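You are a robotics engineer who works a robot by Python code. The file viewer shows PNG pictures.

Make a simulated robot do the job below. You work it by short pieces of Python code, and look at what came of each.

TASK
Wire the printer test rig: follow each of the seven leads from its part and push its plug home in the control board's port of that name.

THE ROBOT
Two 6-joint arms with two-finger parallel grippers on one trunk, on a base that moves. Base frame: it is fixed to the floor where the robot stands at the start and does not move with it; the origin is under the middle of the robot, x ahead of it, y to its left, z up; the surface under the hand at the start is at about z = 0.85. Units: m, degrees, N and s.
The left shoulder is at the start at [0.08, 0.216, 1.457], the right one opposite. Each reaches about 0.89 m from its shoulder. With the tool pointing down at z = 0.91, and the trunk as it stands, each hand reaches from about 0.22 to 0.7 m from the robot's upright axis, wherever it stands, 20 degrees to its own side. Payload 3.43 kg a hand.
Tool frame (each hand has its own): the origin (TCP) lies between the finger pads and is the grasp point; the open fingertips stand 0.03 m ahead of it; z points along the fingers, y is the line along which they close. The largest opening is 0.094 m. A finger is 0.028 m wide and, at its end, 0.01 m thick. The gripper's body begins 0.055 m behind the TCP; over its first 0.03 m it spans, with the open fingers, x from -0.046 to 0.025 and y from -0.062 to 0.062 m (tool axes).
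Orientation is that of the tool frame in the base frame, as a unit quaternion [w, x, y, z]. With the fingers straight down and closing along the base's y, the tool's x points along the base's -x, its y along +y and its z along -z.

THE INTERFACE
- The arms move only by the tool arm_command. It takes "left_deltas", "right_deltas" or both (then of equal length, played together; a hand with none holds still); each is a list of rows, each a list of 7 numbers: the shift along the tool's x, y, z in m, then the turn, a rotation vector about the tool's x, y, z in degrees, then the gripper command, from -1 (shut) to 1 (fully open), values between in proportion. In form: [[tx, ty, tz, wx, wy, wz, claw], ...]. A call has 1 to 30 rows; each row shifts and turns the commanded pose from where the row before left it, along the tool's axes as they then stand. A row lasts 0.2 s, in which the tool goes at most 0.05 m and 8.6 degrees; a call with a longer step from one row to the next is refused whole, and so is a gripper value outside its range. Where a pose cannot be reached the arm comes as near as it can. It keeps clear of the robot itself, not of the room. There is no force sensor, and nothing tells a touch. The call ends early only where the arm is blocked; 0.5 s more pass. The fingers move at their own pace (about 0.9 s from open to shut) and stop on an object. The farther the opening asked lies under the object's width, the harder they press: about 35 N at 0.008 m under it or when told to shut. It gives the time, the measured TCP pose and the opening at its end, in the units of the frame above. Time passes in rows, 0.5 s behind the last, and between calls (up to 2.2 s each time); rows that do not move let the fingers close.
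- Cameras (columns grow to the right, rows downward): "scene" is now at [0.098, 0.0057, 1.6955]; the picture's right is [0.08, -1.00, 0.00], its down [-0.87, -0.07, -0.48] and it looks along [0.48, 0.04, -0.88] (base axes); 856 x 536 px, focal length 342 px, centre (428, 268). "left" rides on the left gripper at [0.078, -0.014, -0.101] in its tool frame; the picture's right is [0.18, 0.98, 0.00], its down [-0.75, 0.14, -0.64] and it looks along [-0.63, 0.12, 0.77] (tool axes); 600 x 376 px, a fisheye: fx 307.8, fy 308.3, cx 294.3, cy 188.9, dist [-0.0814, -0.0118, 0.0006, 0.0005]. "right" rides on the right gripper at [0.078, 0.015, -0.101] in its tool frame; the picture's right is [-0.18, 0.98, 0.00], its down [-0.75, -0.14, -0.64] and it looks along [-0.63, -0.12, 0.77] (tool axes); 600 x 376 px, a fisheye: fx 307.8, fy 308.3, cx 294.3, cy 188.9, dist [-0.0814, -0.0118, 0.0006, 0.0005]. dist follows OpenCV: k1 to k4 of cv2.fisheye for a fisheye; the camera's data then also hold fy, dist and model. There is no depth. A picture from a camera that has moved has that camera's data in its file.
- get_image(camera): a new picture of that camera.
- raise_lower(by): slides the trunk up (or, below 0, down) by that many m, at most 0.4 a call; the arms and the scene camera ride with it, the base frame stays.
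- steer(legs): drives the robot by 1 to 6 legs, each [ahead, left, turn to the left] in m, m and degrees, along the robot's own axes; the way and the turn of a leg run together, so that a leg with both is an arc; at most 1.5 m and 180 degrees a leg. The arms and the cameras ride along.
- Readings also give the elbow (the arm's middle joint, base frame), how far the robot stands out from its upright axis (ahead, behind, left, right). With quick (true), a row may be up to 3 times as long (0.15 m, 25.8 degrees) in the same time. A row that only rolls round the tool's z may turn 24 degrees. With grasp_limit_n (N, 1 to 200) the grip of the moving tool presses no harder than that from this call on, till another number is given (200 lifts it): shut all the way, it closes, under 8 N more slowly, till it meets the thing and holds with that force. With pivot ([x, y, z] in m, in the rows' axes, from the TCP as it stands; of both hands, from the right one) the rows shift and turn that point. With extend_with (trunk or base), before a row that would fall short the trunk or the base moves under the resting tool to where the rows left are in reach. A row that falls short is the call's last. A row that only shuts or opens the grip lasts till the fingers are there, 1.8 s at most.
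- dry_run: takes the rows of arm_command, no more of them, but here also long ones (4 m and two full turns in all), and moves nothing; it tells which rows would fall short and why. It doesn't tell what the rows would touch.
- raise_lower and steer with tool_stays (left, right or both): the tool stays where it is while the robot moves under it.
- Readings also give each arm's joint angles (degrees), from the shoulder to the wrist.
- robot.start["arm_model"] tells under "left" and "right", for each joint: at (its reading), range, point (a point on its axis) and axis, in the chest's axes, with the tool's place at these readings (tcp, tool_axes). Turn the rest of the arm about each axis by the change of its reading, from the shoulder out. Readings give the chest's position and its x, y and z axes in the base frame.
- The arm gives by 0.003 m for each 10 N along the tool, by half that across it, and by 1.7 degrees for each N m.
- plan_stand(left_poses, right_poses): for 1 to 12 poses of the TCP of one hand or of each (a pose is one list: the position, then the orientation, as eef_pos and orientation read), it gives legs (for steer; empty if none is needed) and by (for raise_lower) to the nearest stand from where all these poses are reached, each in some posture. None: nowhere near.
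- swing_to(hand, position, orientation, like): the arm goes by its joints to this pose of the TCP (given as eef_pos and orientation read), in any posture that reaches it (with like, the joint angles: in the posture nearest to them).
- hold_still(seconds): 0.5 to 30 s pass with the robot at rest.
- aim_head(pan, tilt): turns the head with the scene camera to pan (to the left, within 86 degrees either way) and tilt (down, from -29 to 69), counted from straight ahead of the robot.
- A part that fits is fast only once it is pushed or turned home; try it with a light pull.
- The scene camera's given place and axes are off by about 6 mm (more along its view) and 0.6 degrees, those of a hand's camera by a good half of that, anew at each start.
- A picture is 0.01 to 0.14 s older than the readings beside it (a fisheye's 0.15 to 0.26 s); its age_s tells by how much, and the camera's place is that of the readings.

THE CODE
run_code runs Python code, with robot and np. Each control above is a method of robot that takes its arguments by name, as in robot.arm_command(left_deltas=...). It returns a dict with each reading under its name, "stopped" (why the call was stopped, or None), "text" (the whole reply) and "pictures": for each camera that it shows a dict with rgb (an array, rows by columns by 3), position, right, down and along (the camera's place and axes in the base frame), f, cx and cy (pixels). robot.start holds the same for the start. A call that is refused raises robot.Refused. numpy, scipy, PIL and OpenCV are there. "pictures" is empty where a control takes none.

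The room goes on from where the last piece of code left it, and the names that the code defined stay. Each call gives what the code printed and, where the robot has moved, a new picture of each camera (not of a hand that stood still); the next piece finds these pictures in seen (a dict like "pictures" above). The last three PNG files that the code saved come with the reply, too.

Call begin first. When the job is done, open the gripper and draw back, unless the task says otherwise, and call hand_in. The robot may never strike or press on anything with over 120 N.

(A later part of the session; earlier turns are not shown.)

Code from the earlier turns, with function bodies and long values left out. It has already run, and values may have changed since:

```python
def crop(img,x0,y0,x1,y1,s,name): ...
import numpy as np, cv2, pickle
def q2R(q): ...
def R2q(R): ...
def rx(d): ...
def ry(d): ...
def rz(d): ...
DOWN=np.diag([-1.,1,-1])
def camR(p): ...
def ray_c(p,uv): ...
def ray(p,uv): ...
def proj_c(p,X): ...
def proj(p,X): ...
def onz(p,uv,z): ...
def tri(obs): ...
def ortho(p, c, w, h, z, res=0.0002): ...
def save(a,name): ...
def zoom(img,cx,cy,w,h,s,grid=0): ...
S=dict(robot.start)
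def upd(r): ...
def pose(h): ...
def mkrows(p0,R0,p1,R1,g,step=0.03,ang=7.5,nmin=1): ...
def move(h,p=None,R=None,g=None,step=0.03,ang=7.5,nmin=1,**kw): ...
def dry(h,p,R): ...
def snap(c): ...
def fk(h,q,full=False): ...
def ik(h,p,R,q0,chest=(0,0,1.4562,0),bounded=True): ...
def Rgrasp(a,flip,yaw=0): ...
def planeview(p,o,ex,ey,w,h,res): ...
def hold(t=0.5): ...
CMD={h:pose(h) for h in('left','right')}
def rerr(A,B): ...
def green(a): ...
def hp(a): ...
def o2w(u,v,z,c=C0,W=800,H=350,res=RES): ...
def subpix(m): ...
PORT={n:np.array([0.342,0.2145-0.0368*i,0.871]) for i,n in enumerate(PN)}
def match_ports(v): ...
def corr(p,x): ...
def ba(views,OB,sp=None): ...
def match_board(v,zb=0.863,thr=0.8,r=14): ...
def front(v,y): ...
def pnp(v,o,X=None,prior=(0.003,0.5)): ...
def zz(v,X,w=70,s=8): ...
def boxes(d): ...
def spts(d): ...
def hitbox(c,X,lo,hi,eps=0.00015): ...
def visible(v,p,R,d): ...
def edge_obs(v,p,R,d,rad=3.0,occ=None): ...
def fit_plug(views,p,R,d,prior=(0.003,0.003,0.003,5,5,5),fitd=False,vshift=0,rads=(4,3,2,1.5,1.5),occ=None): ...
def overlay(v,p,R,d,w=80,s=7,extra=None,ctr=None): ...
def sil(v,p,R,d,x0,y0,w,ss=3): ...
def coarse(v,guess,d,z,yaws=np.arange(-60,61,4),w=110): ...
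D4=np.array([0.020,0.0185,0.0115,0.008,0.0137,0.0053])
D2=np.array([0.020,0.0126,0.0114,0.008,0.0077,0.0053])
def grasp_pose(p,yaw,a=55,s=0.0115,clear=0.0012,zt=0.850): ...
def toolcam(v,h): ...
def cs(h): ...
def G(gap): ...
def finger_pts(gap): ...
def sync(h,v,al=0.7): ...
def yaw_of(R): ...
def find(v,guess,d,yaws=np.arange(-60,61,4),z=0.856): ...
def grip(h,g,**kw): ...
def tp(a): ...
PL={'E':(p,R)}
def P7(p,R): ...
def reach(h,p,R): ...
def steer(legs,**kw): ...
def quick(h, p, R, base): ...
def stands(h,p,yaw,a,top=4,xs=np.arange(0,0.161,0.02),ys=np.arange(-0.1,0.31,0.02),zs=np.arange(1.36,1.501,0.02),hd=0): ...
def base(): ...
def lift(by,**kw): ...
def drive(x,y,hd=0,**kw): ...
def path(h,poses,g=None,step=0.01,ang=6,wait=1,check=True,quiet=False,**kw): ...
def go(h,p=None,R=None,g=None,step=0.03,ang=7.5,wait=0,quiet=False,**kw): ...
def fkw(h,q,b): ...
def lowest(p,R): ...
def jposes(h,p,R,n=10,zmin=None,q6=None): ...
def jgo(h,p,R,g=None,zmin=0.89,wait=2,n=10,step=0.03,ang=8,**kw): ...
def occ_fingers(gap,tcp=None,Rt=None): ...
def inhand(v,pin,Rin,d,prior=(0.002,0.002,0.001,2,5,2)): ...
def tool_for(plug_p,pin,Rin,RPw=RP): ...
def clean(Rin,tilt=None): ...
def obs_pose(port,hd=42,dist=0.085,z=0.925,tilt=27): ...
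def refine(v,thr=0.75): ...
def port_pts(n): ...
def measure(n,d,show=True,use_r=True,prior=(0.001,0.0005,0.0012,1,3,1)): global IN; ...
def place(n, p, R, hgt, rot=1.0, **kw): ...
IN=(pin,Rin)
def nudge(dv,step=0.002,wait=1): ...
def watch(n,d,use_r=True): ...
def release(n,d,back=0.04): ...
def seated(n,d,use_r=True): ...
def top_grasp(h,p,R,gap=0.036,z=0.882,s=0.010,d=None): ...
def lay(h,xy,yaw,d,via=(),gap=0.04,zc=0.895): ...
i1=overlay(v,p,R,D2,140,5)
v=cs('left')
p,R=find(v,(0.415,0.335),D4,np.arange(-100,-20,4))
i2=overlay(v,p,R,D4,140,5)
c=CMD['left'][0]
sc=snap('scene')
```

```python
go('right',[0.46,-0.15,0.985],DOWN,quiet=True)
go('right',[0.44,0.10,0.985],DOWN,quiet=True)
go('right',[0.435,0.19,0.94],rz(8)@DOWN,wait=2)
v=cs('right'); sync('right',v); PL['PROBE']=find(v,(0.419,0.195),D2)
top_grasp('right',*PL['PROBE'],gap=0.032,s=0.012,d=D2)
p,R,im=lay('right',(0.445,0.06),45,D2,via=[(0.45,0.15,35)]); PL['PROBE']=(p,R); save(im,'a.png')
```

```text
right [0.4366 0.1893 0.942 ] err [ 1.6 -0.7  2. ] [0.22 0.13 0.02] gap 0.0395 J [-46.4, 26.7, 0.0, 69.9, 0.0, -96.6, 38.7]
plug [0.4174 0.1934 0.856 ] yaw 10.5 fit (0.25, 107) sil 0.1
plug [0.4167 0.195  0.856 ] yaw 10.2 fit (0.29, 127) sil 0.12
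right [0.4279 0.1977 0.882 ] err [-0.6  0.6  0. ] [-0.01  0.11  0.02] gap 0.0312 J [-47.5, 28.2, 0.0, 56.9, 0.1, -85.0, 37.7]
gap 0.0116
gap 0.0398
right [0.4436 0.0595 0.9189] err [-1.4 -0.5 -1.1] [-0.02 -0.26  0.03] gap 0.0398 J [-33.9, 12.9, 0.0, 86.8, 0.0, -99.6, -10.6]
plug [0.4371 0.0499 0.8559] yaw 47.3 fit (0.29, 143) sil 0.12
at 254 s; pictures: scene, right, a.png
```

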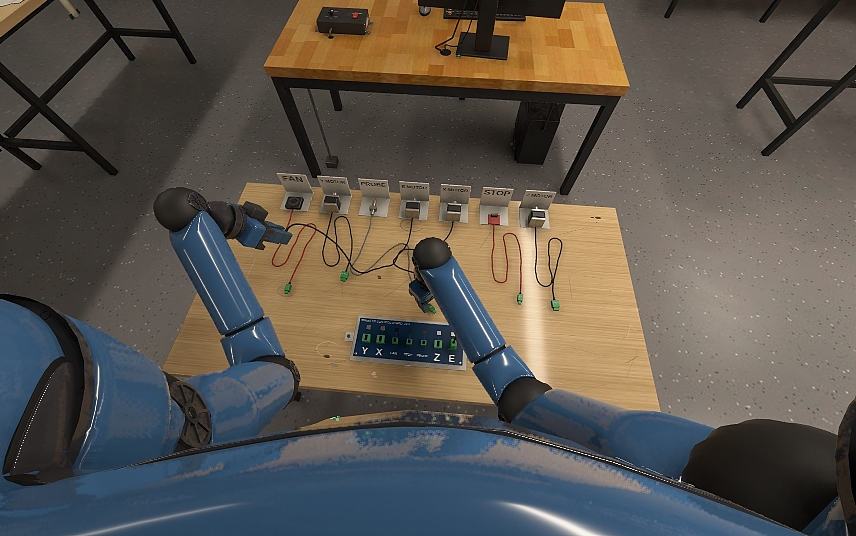

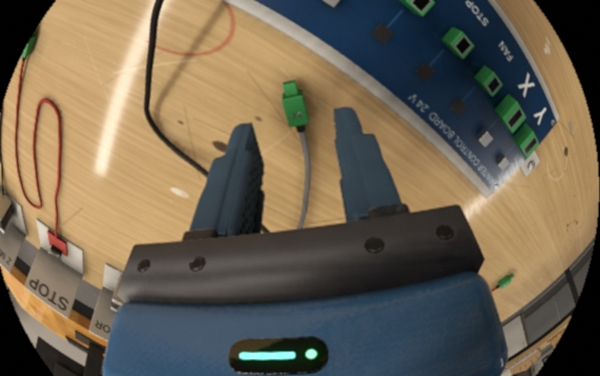

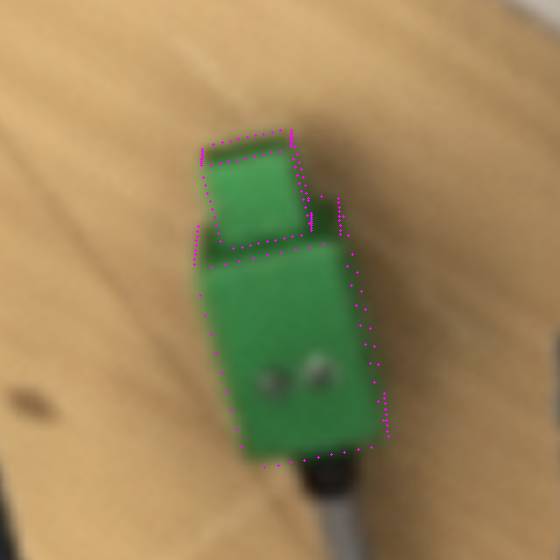

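```python
go('right',[0.46,0.06,0.985],rz(30)@DOWN,quiet=True)
go('right',[0.47,-0.20,0.985],DOWN,quiet=True)
go('right',[0.485,-0.27,0.94],DOWN,quiet=True)
jgo('left',[0.40,0.40,0.95],rz(-60)@DOWN,step=0.015)
go('left',[0.39,0.40,0.89],step=0.015,quiet=True)
go('left',[0.39,0.40,0.8825],step=0.005,wait=1); grip('left',G(0.04))
go('left',[0.39,0.40,0.93],step=0.015,wait=2)
go('left',[0.36,0.47,0.96],rz(-30)@DOWN,wait=2)
sc=snap('scene'); save(ortho(sc,(0.52,0.1),1.0,0.55,0.852,0.0007),'a.png')
```

```text
q1 [  25.    1.    0.  107.   -0. -108.  -86.] lowest [1.031 1.016 1.001 0.987 0.973 0.961 0.949 0.939 0.929 0.92 ]
left [0.3992 0.4012 0.9497] err [-0.8  1.2 -0.3] [ 0.26 -0.02 -0.16] gap 0.0182 J [25.7, 0.9, 0.0, 107.2, -0.2, -108.0, -86.3]
left [0.389  0.4011 0.8827] err [-1.   1.1  0.2] [ 0.26 -0.02 -0.16] gap 0.0182 J [26.4, -1.6, 0.0, 97.8, -0.2, -96.1, -87.0]
gap 0.0398
left [0.3898 0.3998 0.9297] err [-0.2 -0.2 -0.3] [ 0.26 -0.02 -0.16] gap 0.0398 J [26.3, -1.2, 0.0, 105.9, -0.2, -104.6, -86.9]
left [0.3596 0.4722 0.9613] err [-0.4  2.2  1.3] [-0.11  0.03 -0.02] gap 0.0398 J [38.7, 2.0, 0.0, 107.9, 0.1, -109.9, -69.0]
at 270 s; pictures: scene, right, left, a.png
```

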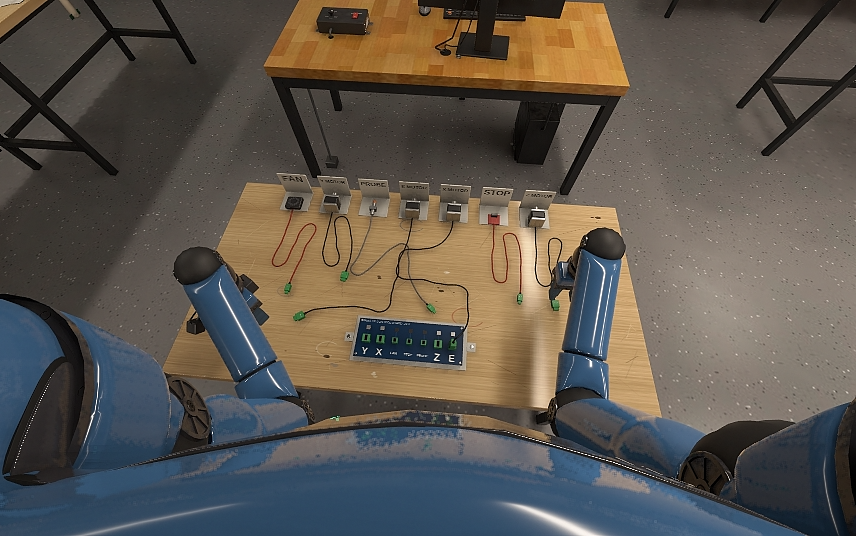

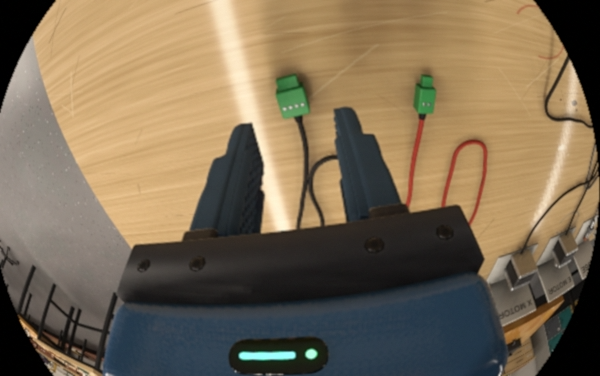

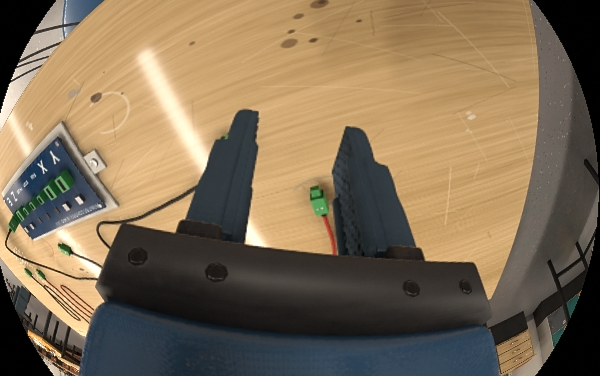

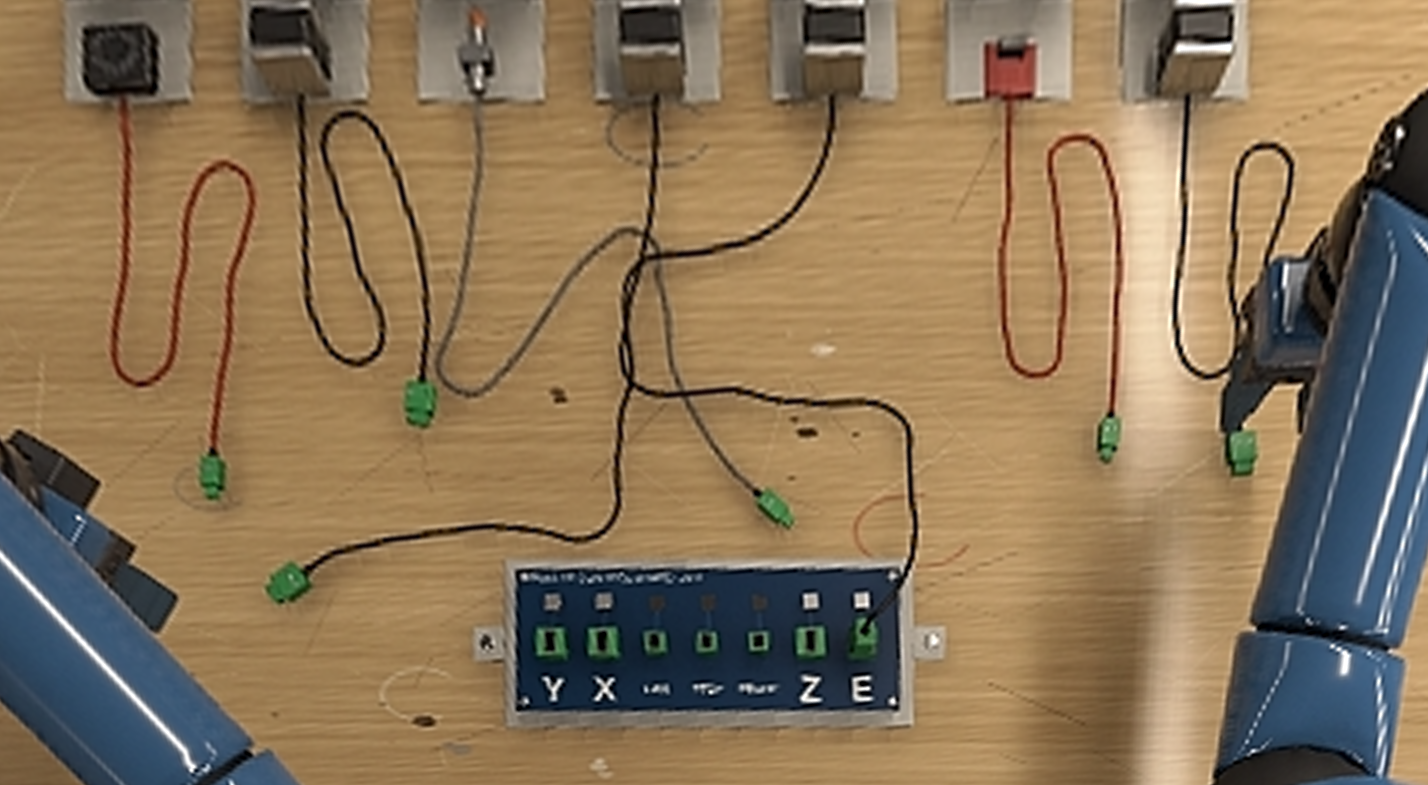

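```python
top_grasp('right',*PL['Z'],gap=0.036,d=D4)
p,R,im=lay('right',(0.345,-0.25),10,D4,via=[(0.40,-0.25,5)]); PL['Z']=(p,R); save(im,'a.png')
for xs in([0.0],[0.04],[0.08],[0.12]): print(stands('left',p,yaw_of(R),55,2,xs=xs,zs=np.arange(1.34,1.501,0.01)).round(2))
```

```text
plug [ 0.4753 -0.2732  0.856 ] yaw 6.2 fit (0.29, 139) sil 0.13
right [ 0.4841 -0.2707  0.8805] err [-1.2  1.4 -1.5] [-0.11 -0.01 -0.13] gap 0.036 J [12.3, 8.5, 0.0, 85.6, -0.1, -94.1, -18.0]
gap 0.0179
gap 0.0396
right [ 0.344 -0.251  0.921] err [-1. -1.  1.] [ 0.34  0.03 -0.02] gap 0.0396 J [14.2, -13.4, 0.0, 115.9, 0.3, -102.7, -23.7]
plug [ 0.336  -0.2496  0.856 ] yaw -2.5 fit (0.17, 131) sil 0.1
[[-12.57   0.    -0.1    1.34  13.74 117.74 123.38]
 [-23.     0.    -0.08   1.34  -1.   180.   117.57]]
[[ -7.69   0.04  -0.1    1.38  18.64 114.98 120.13]
 [ -8.38   0.04  -0.08   1.36  18.3  115.65 120.59]]
[[ -3.12   0.08  -0.08   1.4   18.88 110.91 116.02]
 [ -3.47   0.08  -0.06   1.38  18.53 111.59 116.5 ]]
[[  2.52   0.12  -0.1    1.44  25.24 108.71 113.32]
 [  1.11   0.12  -0.08   1.42  26.34 109.96 114.26]]
at 279 s; pictures: scene, right, a.png
```

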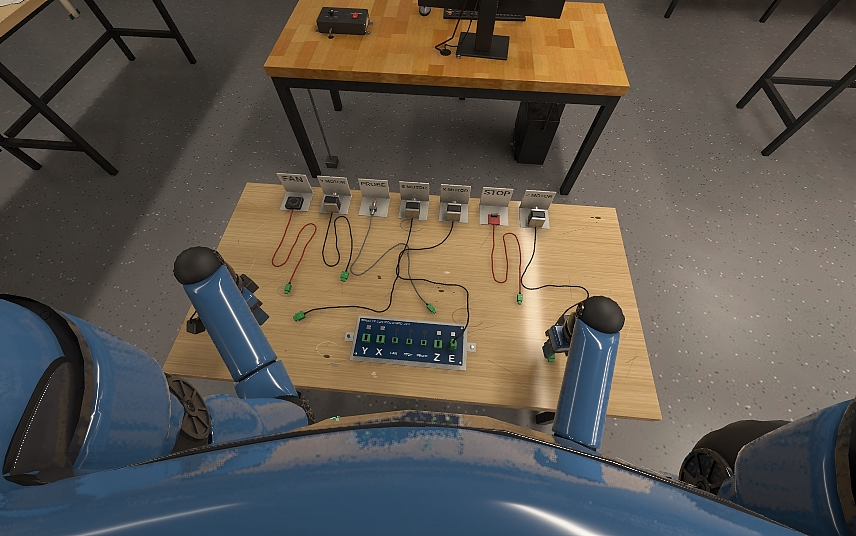

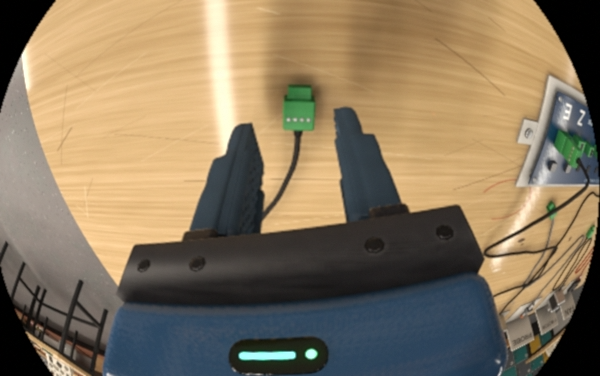

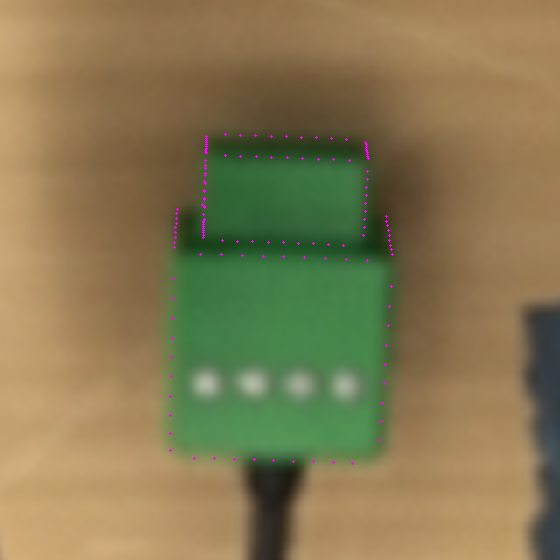

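```python
def park_right():
    b=base(); c=CMD['right'][0]
    if c[2]<0.96: go('right',[c[0]+0.02,c[1],0.965],quiet=True)
    jgo('right',[b[0]+0.36,b[1]-0.46,b[2]-0.42],ry(-30)@DOWN,zmin=0.95,quiet=True)
park_right()
jgo('left',[0.42,0.25,1.03],ry(-25)@DOWN,zmin=0.95)
drive(0.13,-0.07)
p,R=PL['Z']
print(stands('left',p,yaw_of(R),52,4,xs=[base()[0]],ys=[base()[1]],zs=np.arange(1.34,1.501,0.005)).round(3))
```

```text
q1 [ 55.  -5.   0. 124.  24. -99. -46.] lowest [0.95  0.95  0.95  0.952 0.958 0.965 0.973 0.982 0.991 1.001]
q1 [  1. -12.   0. 132.   0. -94.  -1.] lowest [0.95  0.95  0.95  0.95  0.952 0.959 0.967 0.976 0.986 0.997]
left [0.4211 0.2505 1.03  ] err [1.1 0.5 0. ] [-0.02  0.18  0.11] gap 0.0398 J [1.0, -12.0, 0.0, 131.5, 0.6, -94.6, -1.3]
STOPPED stopped in leg 1: the robot was blocked (the scanner: something stands in the base's way); the commanded pose is now the measured one
base [0.1248, -0.0665, 0.8] [0.1219, -0.0649, 1.4539] [0.447, 0.404, 0.367, 0.514] stopped in leg 1: the robot was blocked (the scanner: something stands in the base's way); the commanded pose is now the measured one
[[  4.028   0.122  -0.065   1.42   27.681 108.115 112.315]
 [  3.393   0.122  -0.065   1.425  25.393 106.9   111.341]
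 [  2.626   0.122  -0.065   1.415  29.781 109.251 113.249]
 [  1.275   0.122  -0.065   1.41   31.731 110.323 114.15 ]]
at 291 s; pictures: scene, right, left
```

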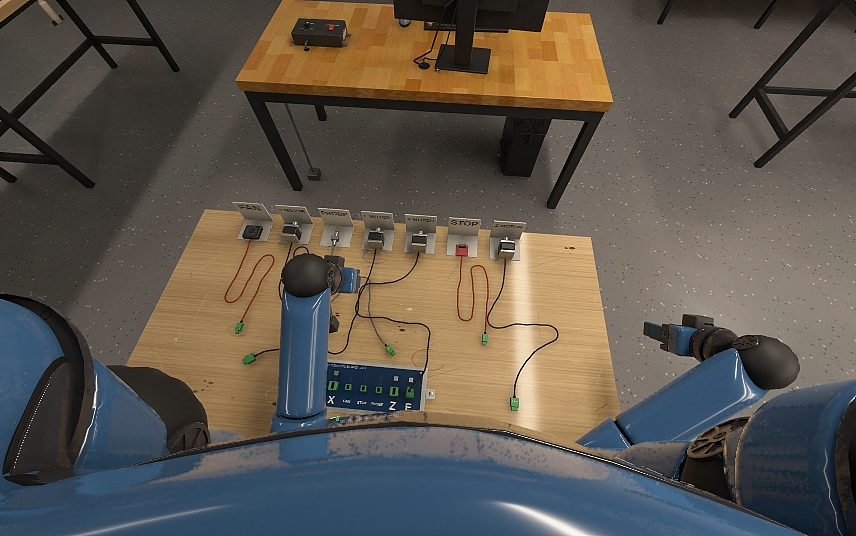

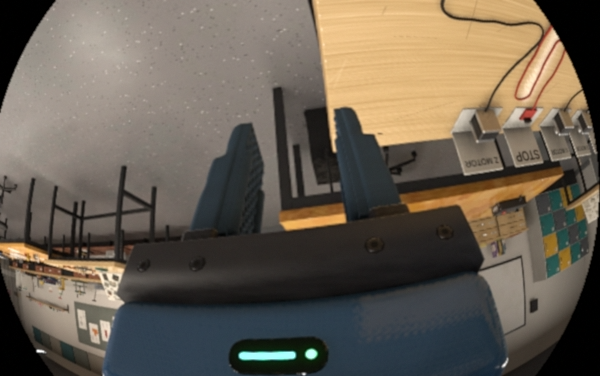

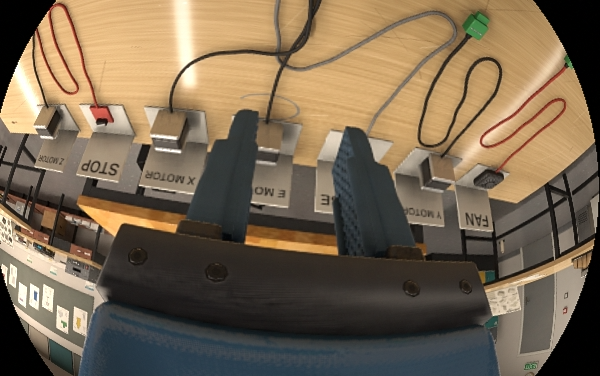

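```python
lift(1.422-base()[2])
def s_for(a): return 0.0035+0.0105/np.tan(np.radians(a))+0.0006
def hover(n,d,a,zmin=0.95,gap=0.036,up=0.02):
    p,R=PL[n]; gp,gR=grasp_pose(p,yaw_of(R),a,s_for(a),0.001)
    jgo('left',gp+[0,0,up],gR,g=G(gap),zmin=zmin,n=14)
    v=cs('left'); print('tcp-cmd',(v['tcp']-CMD['left'][0])*1000); sync('left',v,0.9)
    p,R=find(v,p,d,yaw_of(R)+np.arange(-20,21,4)); PL[n]=(p,R); return overlay(v,p,R,d)
save(hover('Z',D4,52,0.96),'a.png')
```

```text
chest [0.1225, -0.0665, 1.4224] None
q1 [ -52.   31.    0.   47.   40. -112.   53.] lowest [0.96  0.96  0.96  0.96  0.96  0.96  0.96  0.96  0.96  0.942 0.925 0.907 0.889 0.871]
Traceback (most recent call last):
  File "code52", line 9, in <module>
    save(hover('Z',D4,52,0.96),'a.png')
         ~~~~~^^^^^^^^^^^^^^^^
  File "code52", line 6, in hover
    jgo('left',gp+[0,0,up],gR,g=G(gap),zmin=zmin,n=14)
    ~~~^^^^^^^^^^^^^^^^^^^^^^^^^^^^^^^^^^^^^^^^^^^^^^^
  File "code26", line 42, in jgo
    def jgo(h,p,R,g=None,zmin=0.89,wait=2,n=10,step=0.03,ang=8,**kw): path(h,jposes(h,p,R,n,zmin),g,step,ang,wait,**kw)
                                                                      ~~~~^^^^^^^^^^^^^^^^^^^^^^^^^^^^^^^^^^^^^^^^^^^^^
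  File "code26", line 13, in path
    raise RuntimeError('dry run: '+t)
RuntimeError: dry run: left hand would fall short: row 11, 12, 13, 14, 15, 16, 17, 18 (row 11: joint 5 at its end (1 is at the shoulder); short by 0.017 m and 3.0 degrees; another posture of the arm reaches the last pose; with extend_with the robot looks for a place from which the rows are in reach)
at 292 s; pictures: scene, right, left
```

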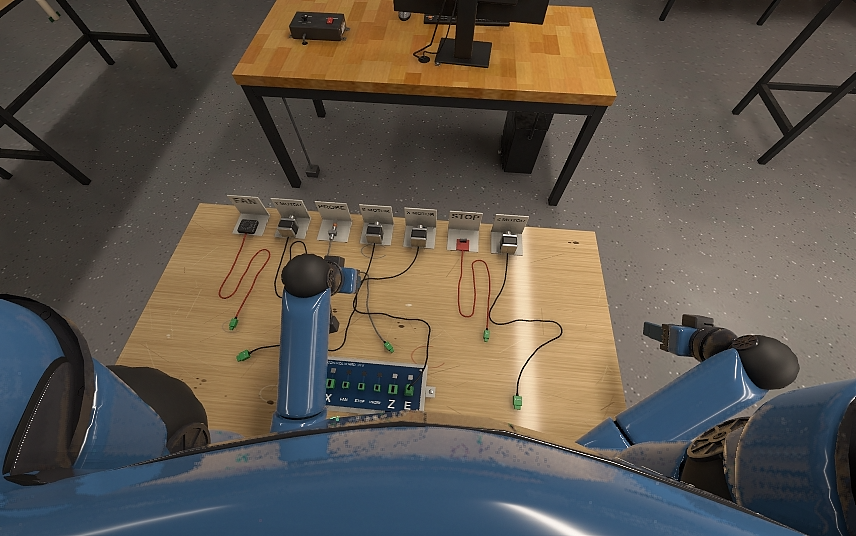

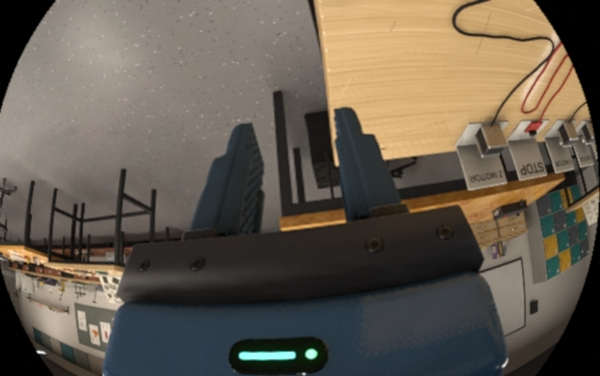

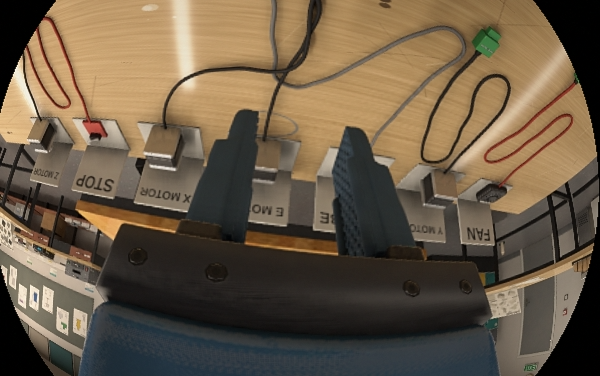

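```python
jgo('left',[0.53,-0.17,0.95],ry(-8)@DOWN,zmin=0.92)
save(hover('Z',D4,52,0.885),'a.png')
```

```text
q1 [ -47.   15.    0.   95.   -6. -104.   45.] lowest [0.955 0.946 0.938 0.932 0.927 0.923 0.92  0.92  0.92  0.918]
left [ 0.529  -0.1715  0.9499] err [-1.  -1.5 -0.1] [-0.1  -0.38 -0.24] gap 0.0361 J [-47.5, 14.7, 0.0, 94.9, -6.1, -103.7, 45.1]
q1 [ -52.   31.    0.   46.   40. -112.   53.] lowest [0.908 0.898 0.888 0.885 0.885 0.885 0.885 0.885 0.885 0.885 0.885 0.885 0.885 0.871]
left [ 0.3616 -0.2519  0.9022] err [-1.7 -1.1  1.7] [ 0.07 -0.15 -0.21] gap 0.0361 J [-52.2, 31.0, 0.0, 46.9, 39.9, -111.9, 52.8]
tcp-cmd [-2.2498 -1.5105  1.7704]
plug [ 0.336  -0.2495  0.856 ] yaw -1.5 fit (0.39, 92) sil 0.13
at 300 s; pictures: scene, left, a.png
```

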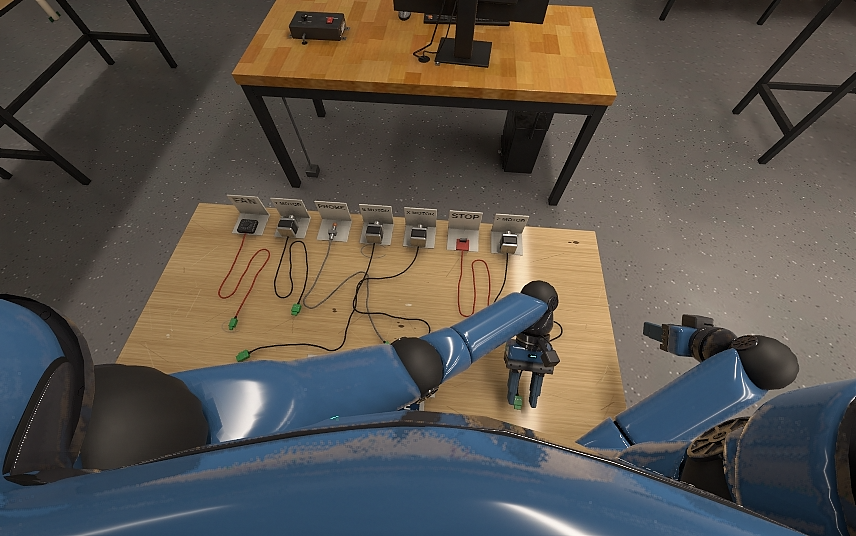

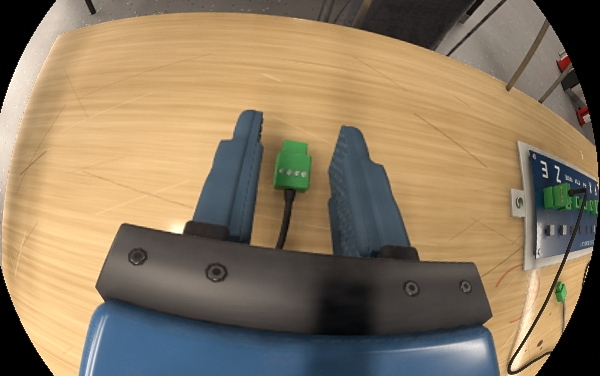

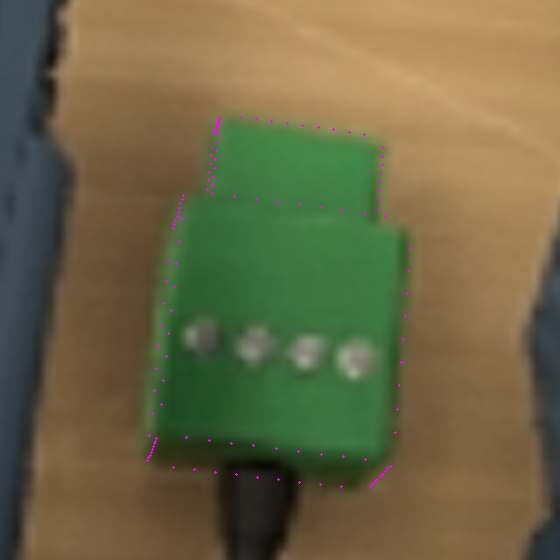

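```python
def take(n,d,a,up=0.02):
    global IN
    p,R=PL[n]; gp,gR=grasp_pose(p,yaw_of(R),a,s_for(a),0.001)
    go('left',gp+[0,0,0.010],gR,step=0.008,quiet=True)
    go('left',gp,gR,step=0.004,wait=2)
    v1=cs('left'); p1,R1=find(v1,p,d,yaw_of(R)+np.arange(-12,13,4))
    pin=v1['Rt'].T@(p1-v1['tcp']); Rin=v1['Rt'].T@R1; print('in hand before',pin*1000,'wanted',gR.T@(p-gp)*1000)
    if np.linalg.norm(pin-gR.T@(p-gp))>0.004: raise RuntimeError('plug not where expected')
    grip('left',-1)
    go('left',gp+[0,0,up],step=0.008,wait=2); v3=cs('left')
    pb,Rb,i3=inhand(v3,pin,clean(Rin),d)
    IN=(pb,clean(Rb,a+0.5)); return np.hstack([overlay(v1,p1,R1,d),i3])
save(take('Z',D4,52),'a.png')
```

```text
left [ 0.3646 -0.2501  0.8801] err [ 1.3  0.1 -0.4] [-0.03  0.11 -0.18] gap 0.0361 J [-51.6, 33.3, 0.0, 38.2, 39.1, -107.0, 49.0]
plug [ 0.3373 -0.249   0.856 ] yaw -2.5 fit (0.4, 96) sil 0.16
in hand before [-1.9501  0.195  35.4578] wanted [-2.4979 -0.     36.6269]
gap 0.0179
left [ 0.3644 -0.249   0.9001] err [ 1.1  1.2 -0.4] [-0.03  0.21 -0.17] gap 0.0179 J [-51.6, 30.9, 0.0, 46.4, 40.4, -111.5, 52.9]
in hand [-1.9 -0.6 35.2] nose dir [0.671 0.017 0.742] tilt 47.9 w [-0.001 -1.     0.023] (0.14, 46)
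at 304 s; pictures: scene, left, a.png
```

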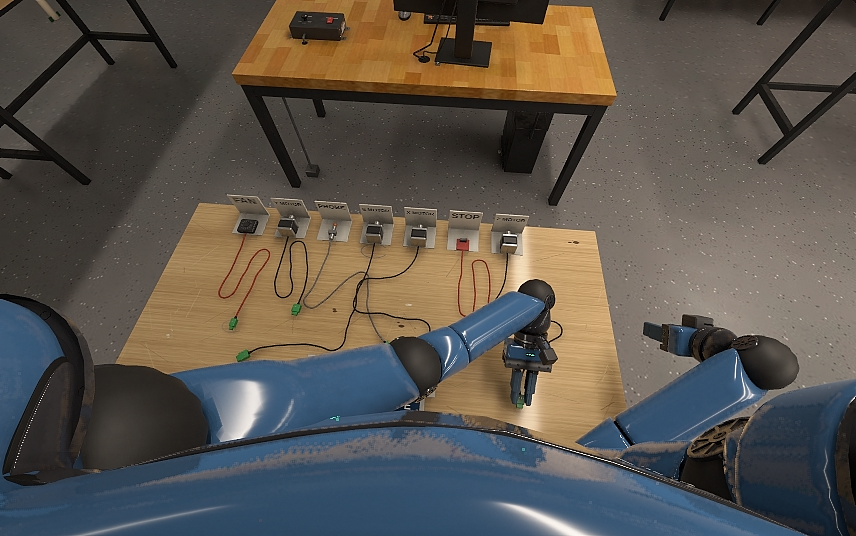

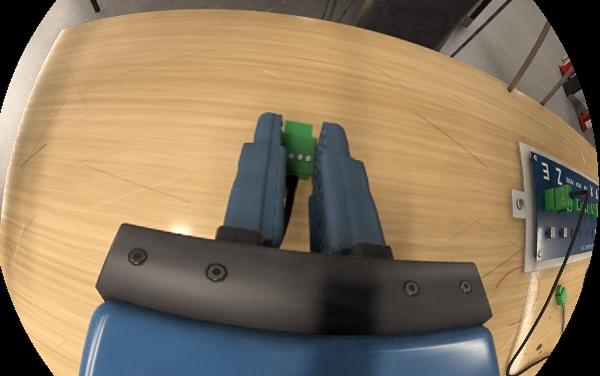

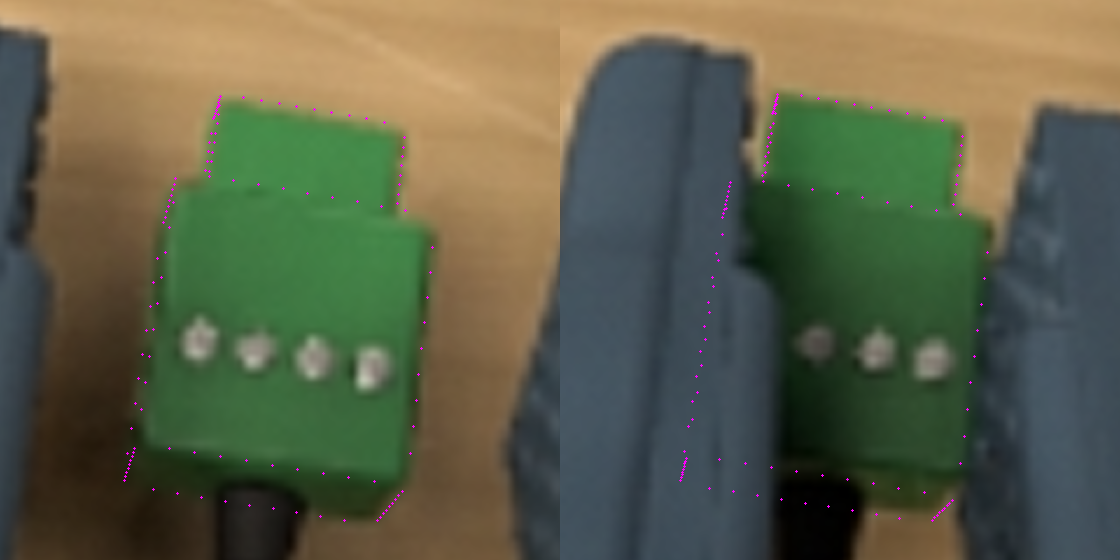

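```python
jgo('left',[0.48,-0.20,0.96],ry(-5)@DOWN,zmin=0.885)
jgo('left',[0.50,-0.17,1.07],rz(-45)@ry(-35)@DOWN,zmin=0.92)
lift(1.455-base()[2])
drive(0.0,0.03)
print(S['left_eef_pos'])
```

```text
q1 [ -54.   15.    0.   97.   -4. -109.   52.] lowest [0.885 0.885 0.885 0.885 0.885 0.885 0.887 0.9   0.914 0.929]
left [ 0.481  -0.1987  0.9604] err [1.  1.3 0.4] [ 0.12  0.07 -0.11] gap 0.0179 J [-53.5, 14.9, 0.0, 96.5, -4.2, -108.5, 51.5]
q1 [-48.   3.   0. 127.  -2. -95.   2.] lowest [0.936 0.943 0.952 0.961 0.971 0.983 0.995 1.008 1.022 1.037]
left [ 0.5018 -0.1688  1.0682] err [ 1.8  1.2 -1.8] [0.26 0.02 0.09] gap 0.0179 J [-48.0, 2.8, 0.0, 126.9, -1.7, -94.9, 2.0]
chest [0.122, -0.0657, 1.4528] None
base [0.0004, 0.0326, 0.3] [0.0029, 0.0258, 1.4532] [0.415, 0.398, 0.336, 0.517] None
[0.3805, -0.0802, 1.1006]
at 312 s; pictures: scene, right, left
```

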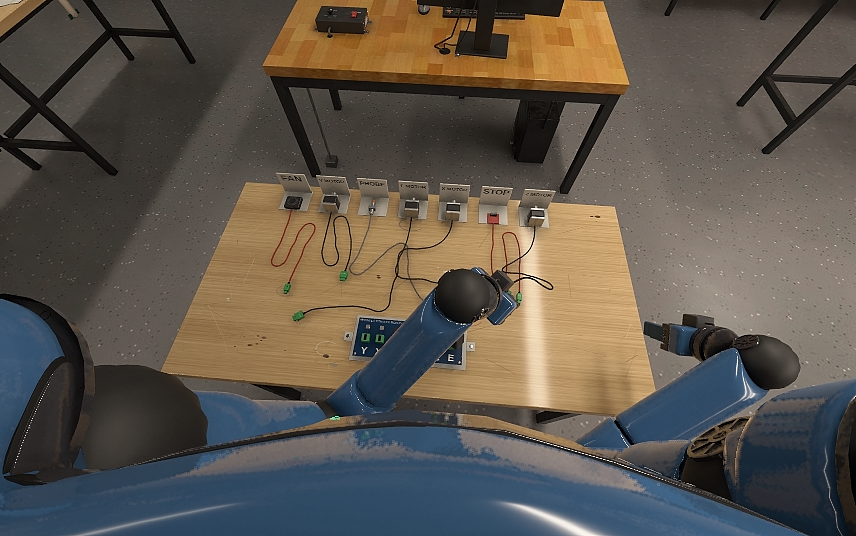

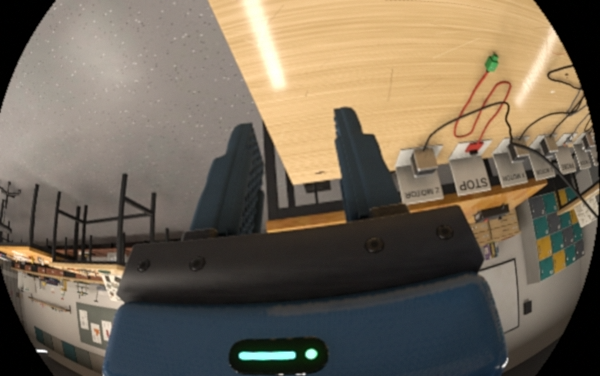

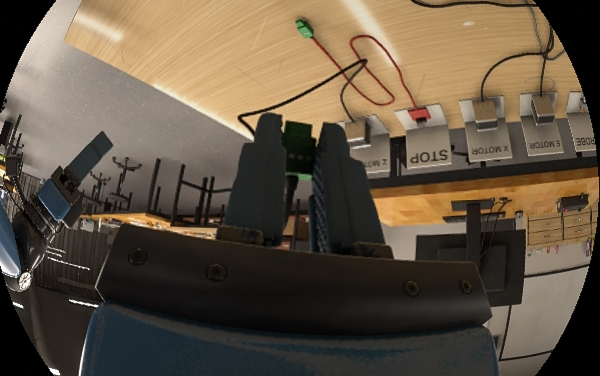

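```python
def to_port(n,hs=(0.14,0.05),dx=0.0):
    t,Rt=tool_for(PORT[n]+[dx,0.008,hs[0]],*IN); jgo('left',t,Rt,zmin=0.97,step=0.02)
    t,Rt=tool_for(PORT[n]+[0,0.003,hs[1]],*IN); go('left',t,Rt,step=0.02,wait=1)
def observer(n,hd=38):
    op,oR=obs_pose(PORT[n],hd)
    if CMD['right'][0][1]<-0.22: go('right',[0.40,-0.26,0.97],rz(35)@ry(-20)@DOWN,g=1,quiet=True)
    path('right',[([0.31,-0.13,0.94],oR),([op[0],min(op[1],-0.06),op[2]],oR),(op,oR)],g=1,step=0.03,wait=2)
to_port('Z'); observer('Z')
t,Rt=tool_for(PORT['Z']+[0,0,0.022],*IN); go('left',t,Rt,step=0.01,wait=2)
p,R,pin,Rin,im1,vl=measure('Z',D4,prior=(0.001,0.0005,0.0015,1,4,1)); save(im1,'a.png')
```

```text
q1 [ -12.  -10.    0.  128.   38. -105.  -64.] lowest [1.056 1.046 1.037 1.03  1.023 1.018 1.014 1.011 1.011 1.011]
left [0.3422 0.0642 1.046 ] err [-2.   1.4  2.4] [-0.04 -0.31 -0.15] gap 0.0179 J [-12.2, -10.3, 0.0, 128.4, 38.1, -105.1, -63.7]
left [0.3418 0.0617 0.955 ] err [-2.4  3.9  1.4] [ 0.04 -0.33  0.03] gap 0.0179 J [-12.9, -13.6, 0.0, 114.9, 36.4, -91.1, -73.5]
right [ 0.2737 -0.0232  0.9285] err [-3.   2.3  3.5] [ 0.09 -0.48 -0.21] gap 0.0937 J [-41.5, -31.7, 0.0, 125.4, -2.2, -66.5, 4.5]
left [0.3427 0.0577 0.9264] err [-1.5  2.9  0.8] [ 0.04 -0.33  0.03] gap 0.0179 J [-13.7, -13.3, 0.0, 109.3, 36.3, -86.5, -76.1]
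left ['tPROBE', 'tZ', 'tE', 'pSTOP', 'pPROBE', 'pZ'] shift [ 0.1 -0.3  0.6] [-0.01  0.06  0.03] 0.26
right ['tZ', 'tE'] shift [-0.1  0.4 -0.1] [ 0.01  0.04 -0.  ] 0.08
shoulder-port [-0.7  2.1 23. ] tip-port [-0.7  1.8 15. ] rot [-1.6  0.3  0. ] (0.3, 116) in hand [-1.8 -0.1 35.1] 54.1 tcp-cmd [-1.3  1.9  0.9]
at 324 s; pictures: scene, right, left, a.png
```

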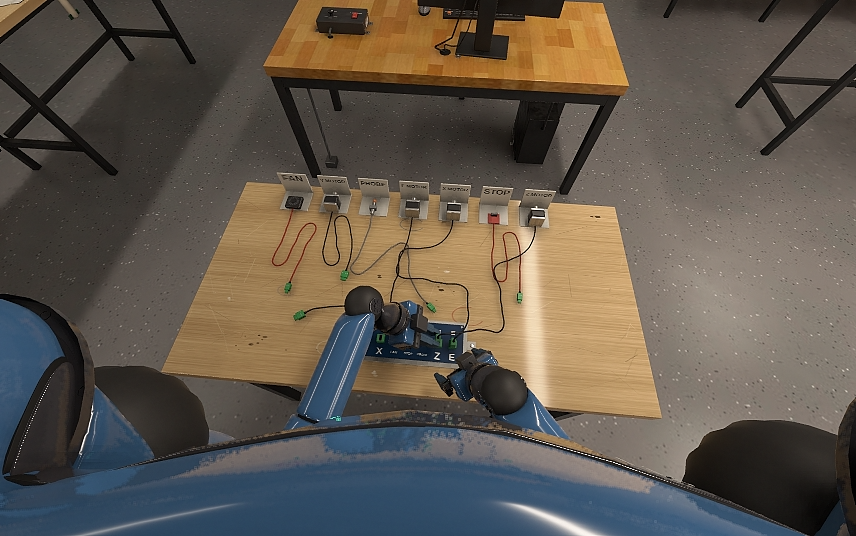

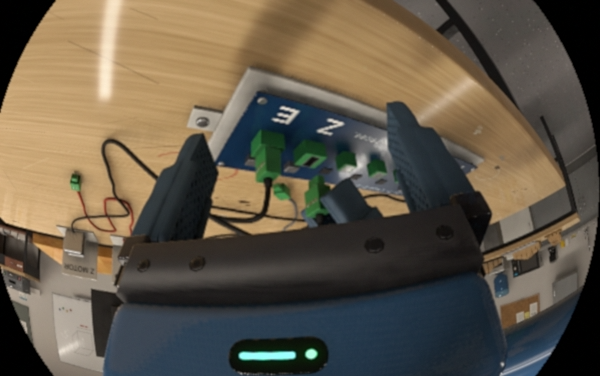

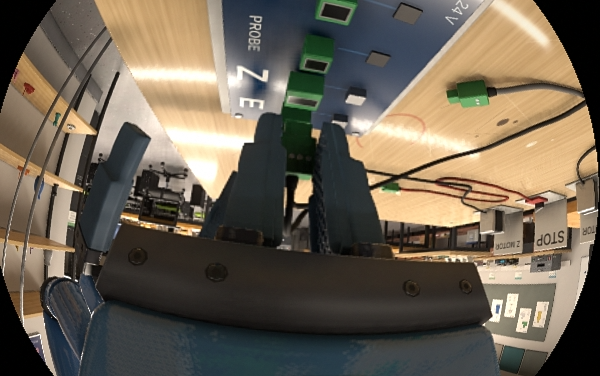

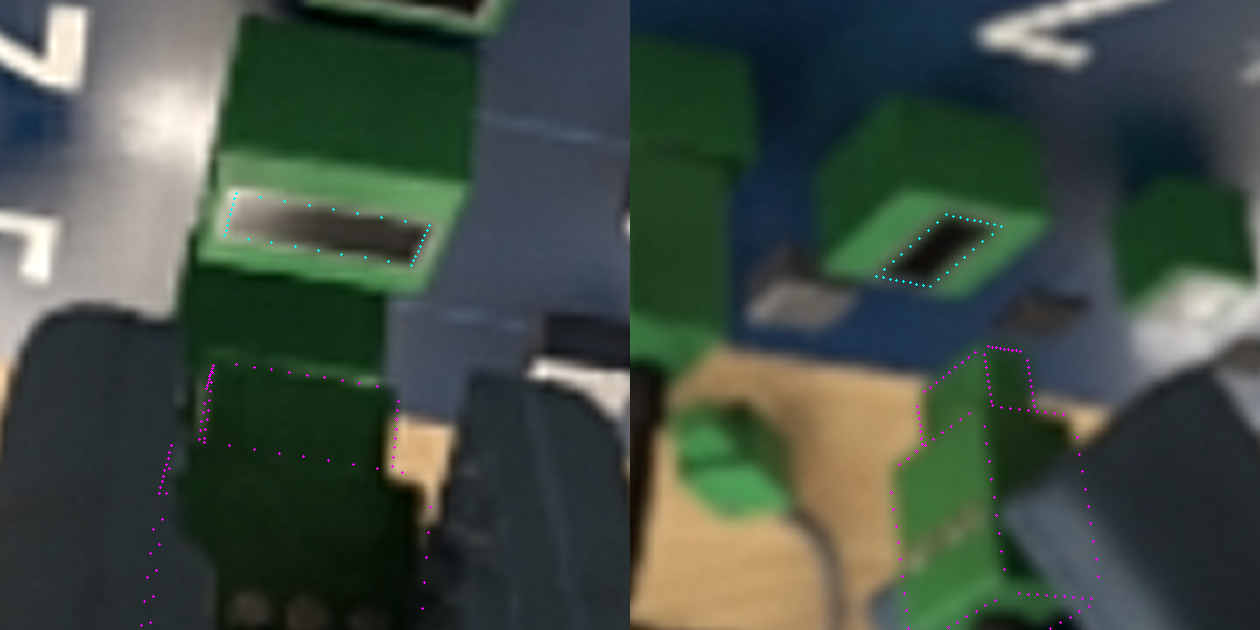

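```python
IN=(np.array([pin[0],-0.00035,pin[2]]),clean(Rin,53.3))
def now(vl): return vl['tcp']+vl['Rt']@IN[0],vl['Rt']@IN[1]
place('Z',*now(vl),0.0115)
p,R,pin,Rin,im2,vl=measure('Z',D4,prior=(0.0005,0.0003,0.0006,0.5,1.5,0.5)); save(im2,'a.png'); print((now(vl)[0]-PORT['Z'])*1000)
```

```text
left [0.3431 0.0548 0.9155] err [-2.2  2.5  1.1] [-0.24 -0.05 -0.12] gap 0.0179 J [-14.3, -12.8, 0.0, 106.9, 36.0, -85.2, -76.2]
left ['tPROBE', 'tZ', 'tE', 't24V', 'pSTOP', 'pPROBE'] shift [ 0.8 -0.7 -0.7] [-0.06  0.06 -0.02] 0.17
right ['tZ', 'tE'] shift [-0.1  0.4 -0. ] [ 0.01  0.04 -0.  ] 0.07
shoulder-port [-0.2 -0.5 10.6] tip-port [-0.3 -0.6  2.6] rot [-0.7  0.4  0. ] (0.27, 95) in hand [-1.5 -0.5 34.9] 53.7 tcp-cmd [-1.2  1.2 -0. ]
[-0.0943 -0.8419 10.6265]
at 325 s; pictures: scene, left, a.png
```

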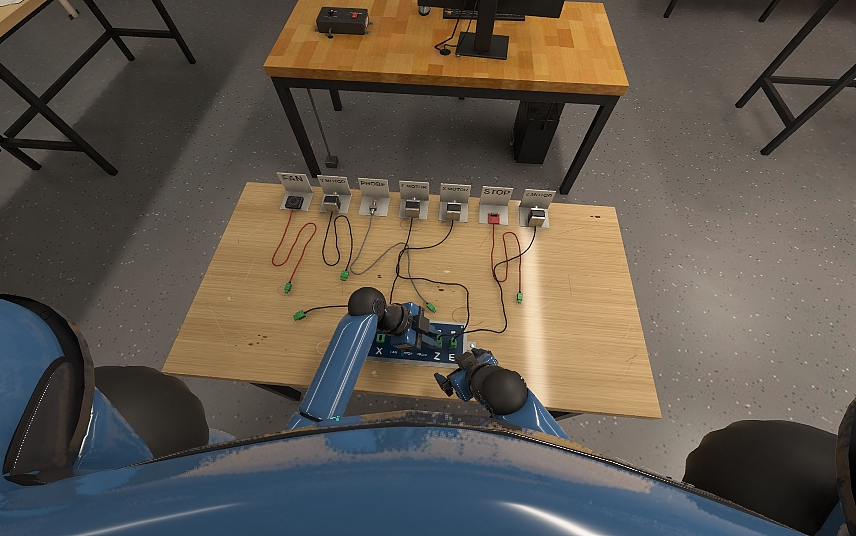

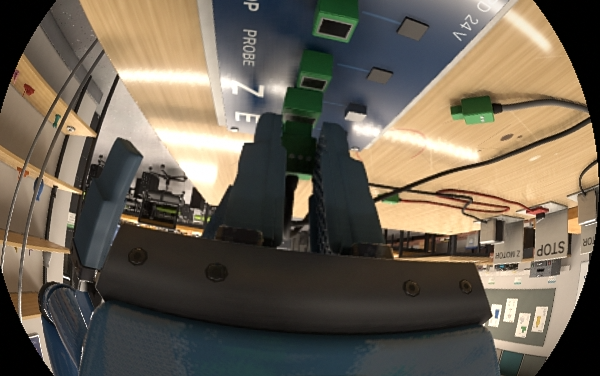

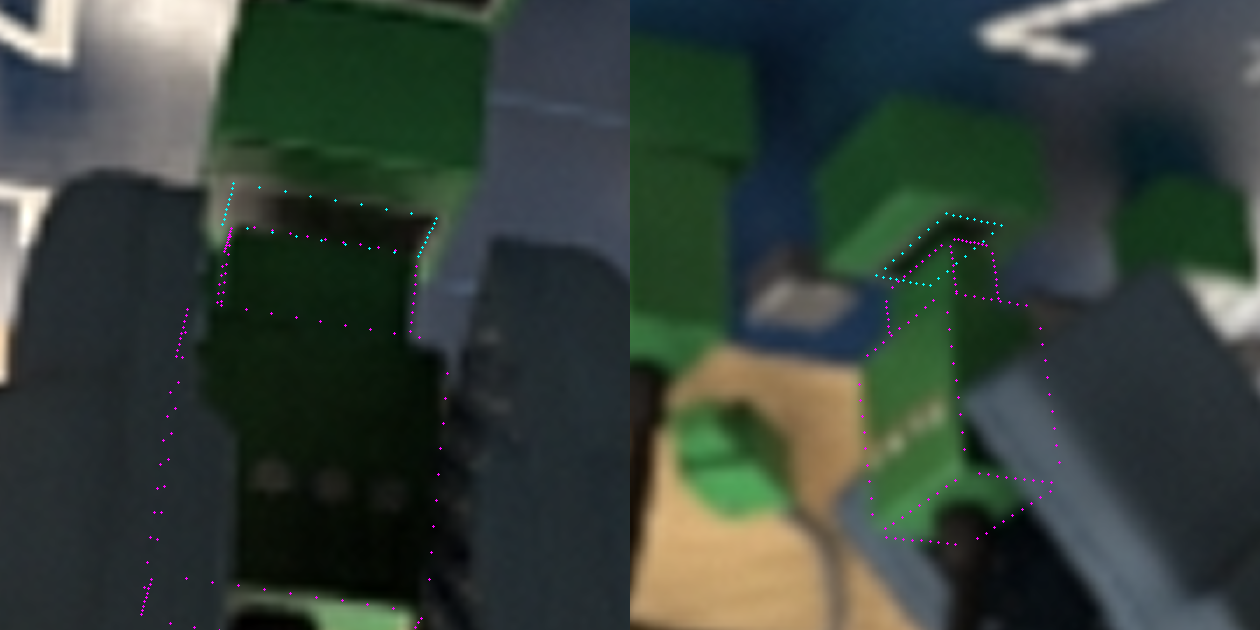

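```python
import io,contextlib
def state(n):
    with contextlib.redirect_stdout(io.StringIO()): vl=refine(cs('left'))
    return (now(vl)[0]-PORT[n])*1000,(vl['tcp']-CMD['left'][0])*1000,vl
def push(n,d,maxdef=9.5):
    e,df0,vl=state(n); print('start',e.round(1)); last=e[2]
    nudge([0,0,-(e[2]-6.5)/1000])
    for i in range(10):
        e,df,vl=state(n); df=df-df0; print('shoulder',e.round(1),'give',df.round(1))
        if e[2]>6.5 and df[2]>4.5: print('JAM at the mouth'); break
        if df[2]>maxdef-0.3: break
        nudge([0,0,-min(3.0,maxdef-df[2]+(1.0 if e[2]>1 else 0))/1000])
    im=watch(n,d)
    nudge([0,0,df[2]/1000],step=0.003)
    e,df,vl=state(n); print('eased',e.round(1),(df-df0).round(1))
    return im,e,df0
def pulltest(n,df0):
    e0,df,vl=state(n); nudge([0,0,(1.6+df[2]-df0[2])/1000]); e,df,vl=state(n); print('pull: moved',(e-e0).round(1),'give',(df-df0).round(1)); nudge([0,0,-0.002]); return e[2]-e0[2]
nudge([0.0002,0.0007,0])
im,e,df0=push('Z',D4); save(im,'a.png')
```

```text
start [-0.2 -0.7 10.9]
shoulder [-0.3 -0.7  7.3] give [-0.   0.2  0.7]
shoulder [ 0.5 -0.7  6. ] give [0.6 0.3 2.3]
shoulder [ 0.4 -0.6  4.5] give [0.5 0.4 3.7]
shoulder [ 0.4 -0.7  2.1] give [0.5 0.3 4.3]
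shoulder [ 0.4 -0.6 -0.3] give [0.5 0.6 4.9]
shoulder [ 0.3 -0.6 -0.3] give [0.4 0.7 7.7]
shoulder [ 0.7 -0.7 -0.4] give [0.7 0.6 9.3]
left ['t24V', 'pSTOP', 'pPROBE'] shift [ 0.5 -1.4  0.9] [-0.13  0.02 -0.  ] 0.08
right ['tZ', 'tE'] shift [0.2 0.  0.2] [-0.02 -0.   -0.02] 0.08
>> shoulder-port [ 0.6 -0.7 -0.4] tcp-cmd [-0.8  1.3  9.5] [-1.7 -0.5 -0.1] gap 0.0179
eased [ 0.4 -0.6 -0.5] [0.6 0.3 0.4]
at 332 s; pictures: scene, left, a.png
```

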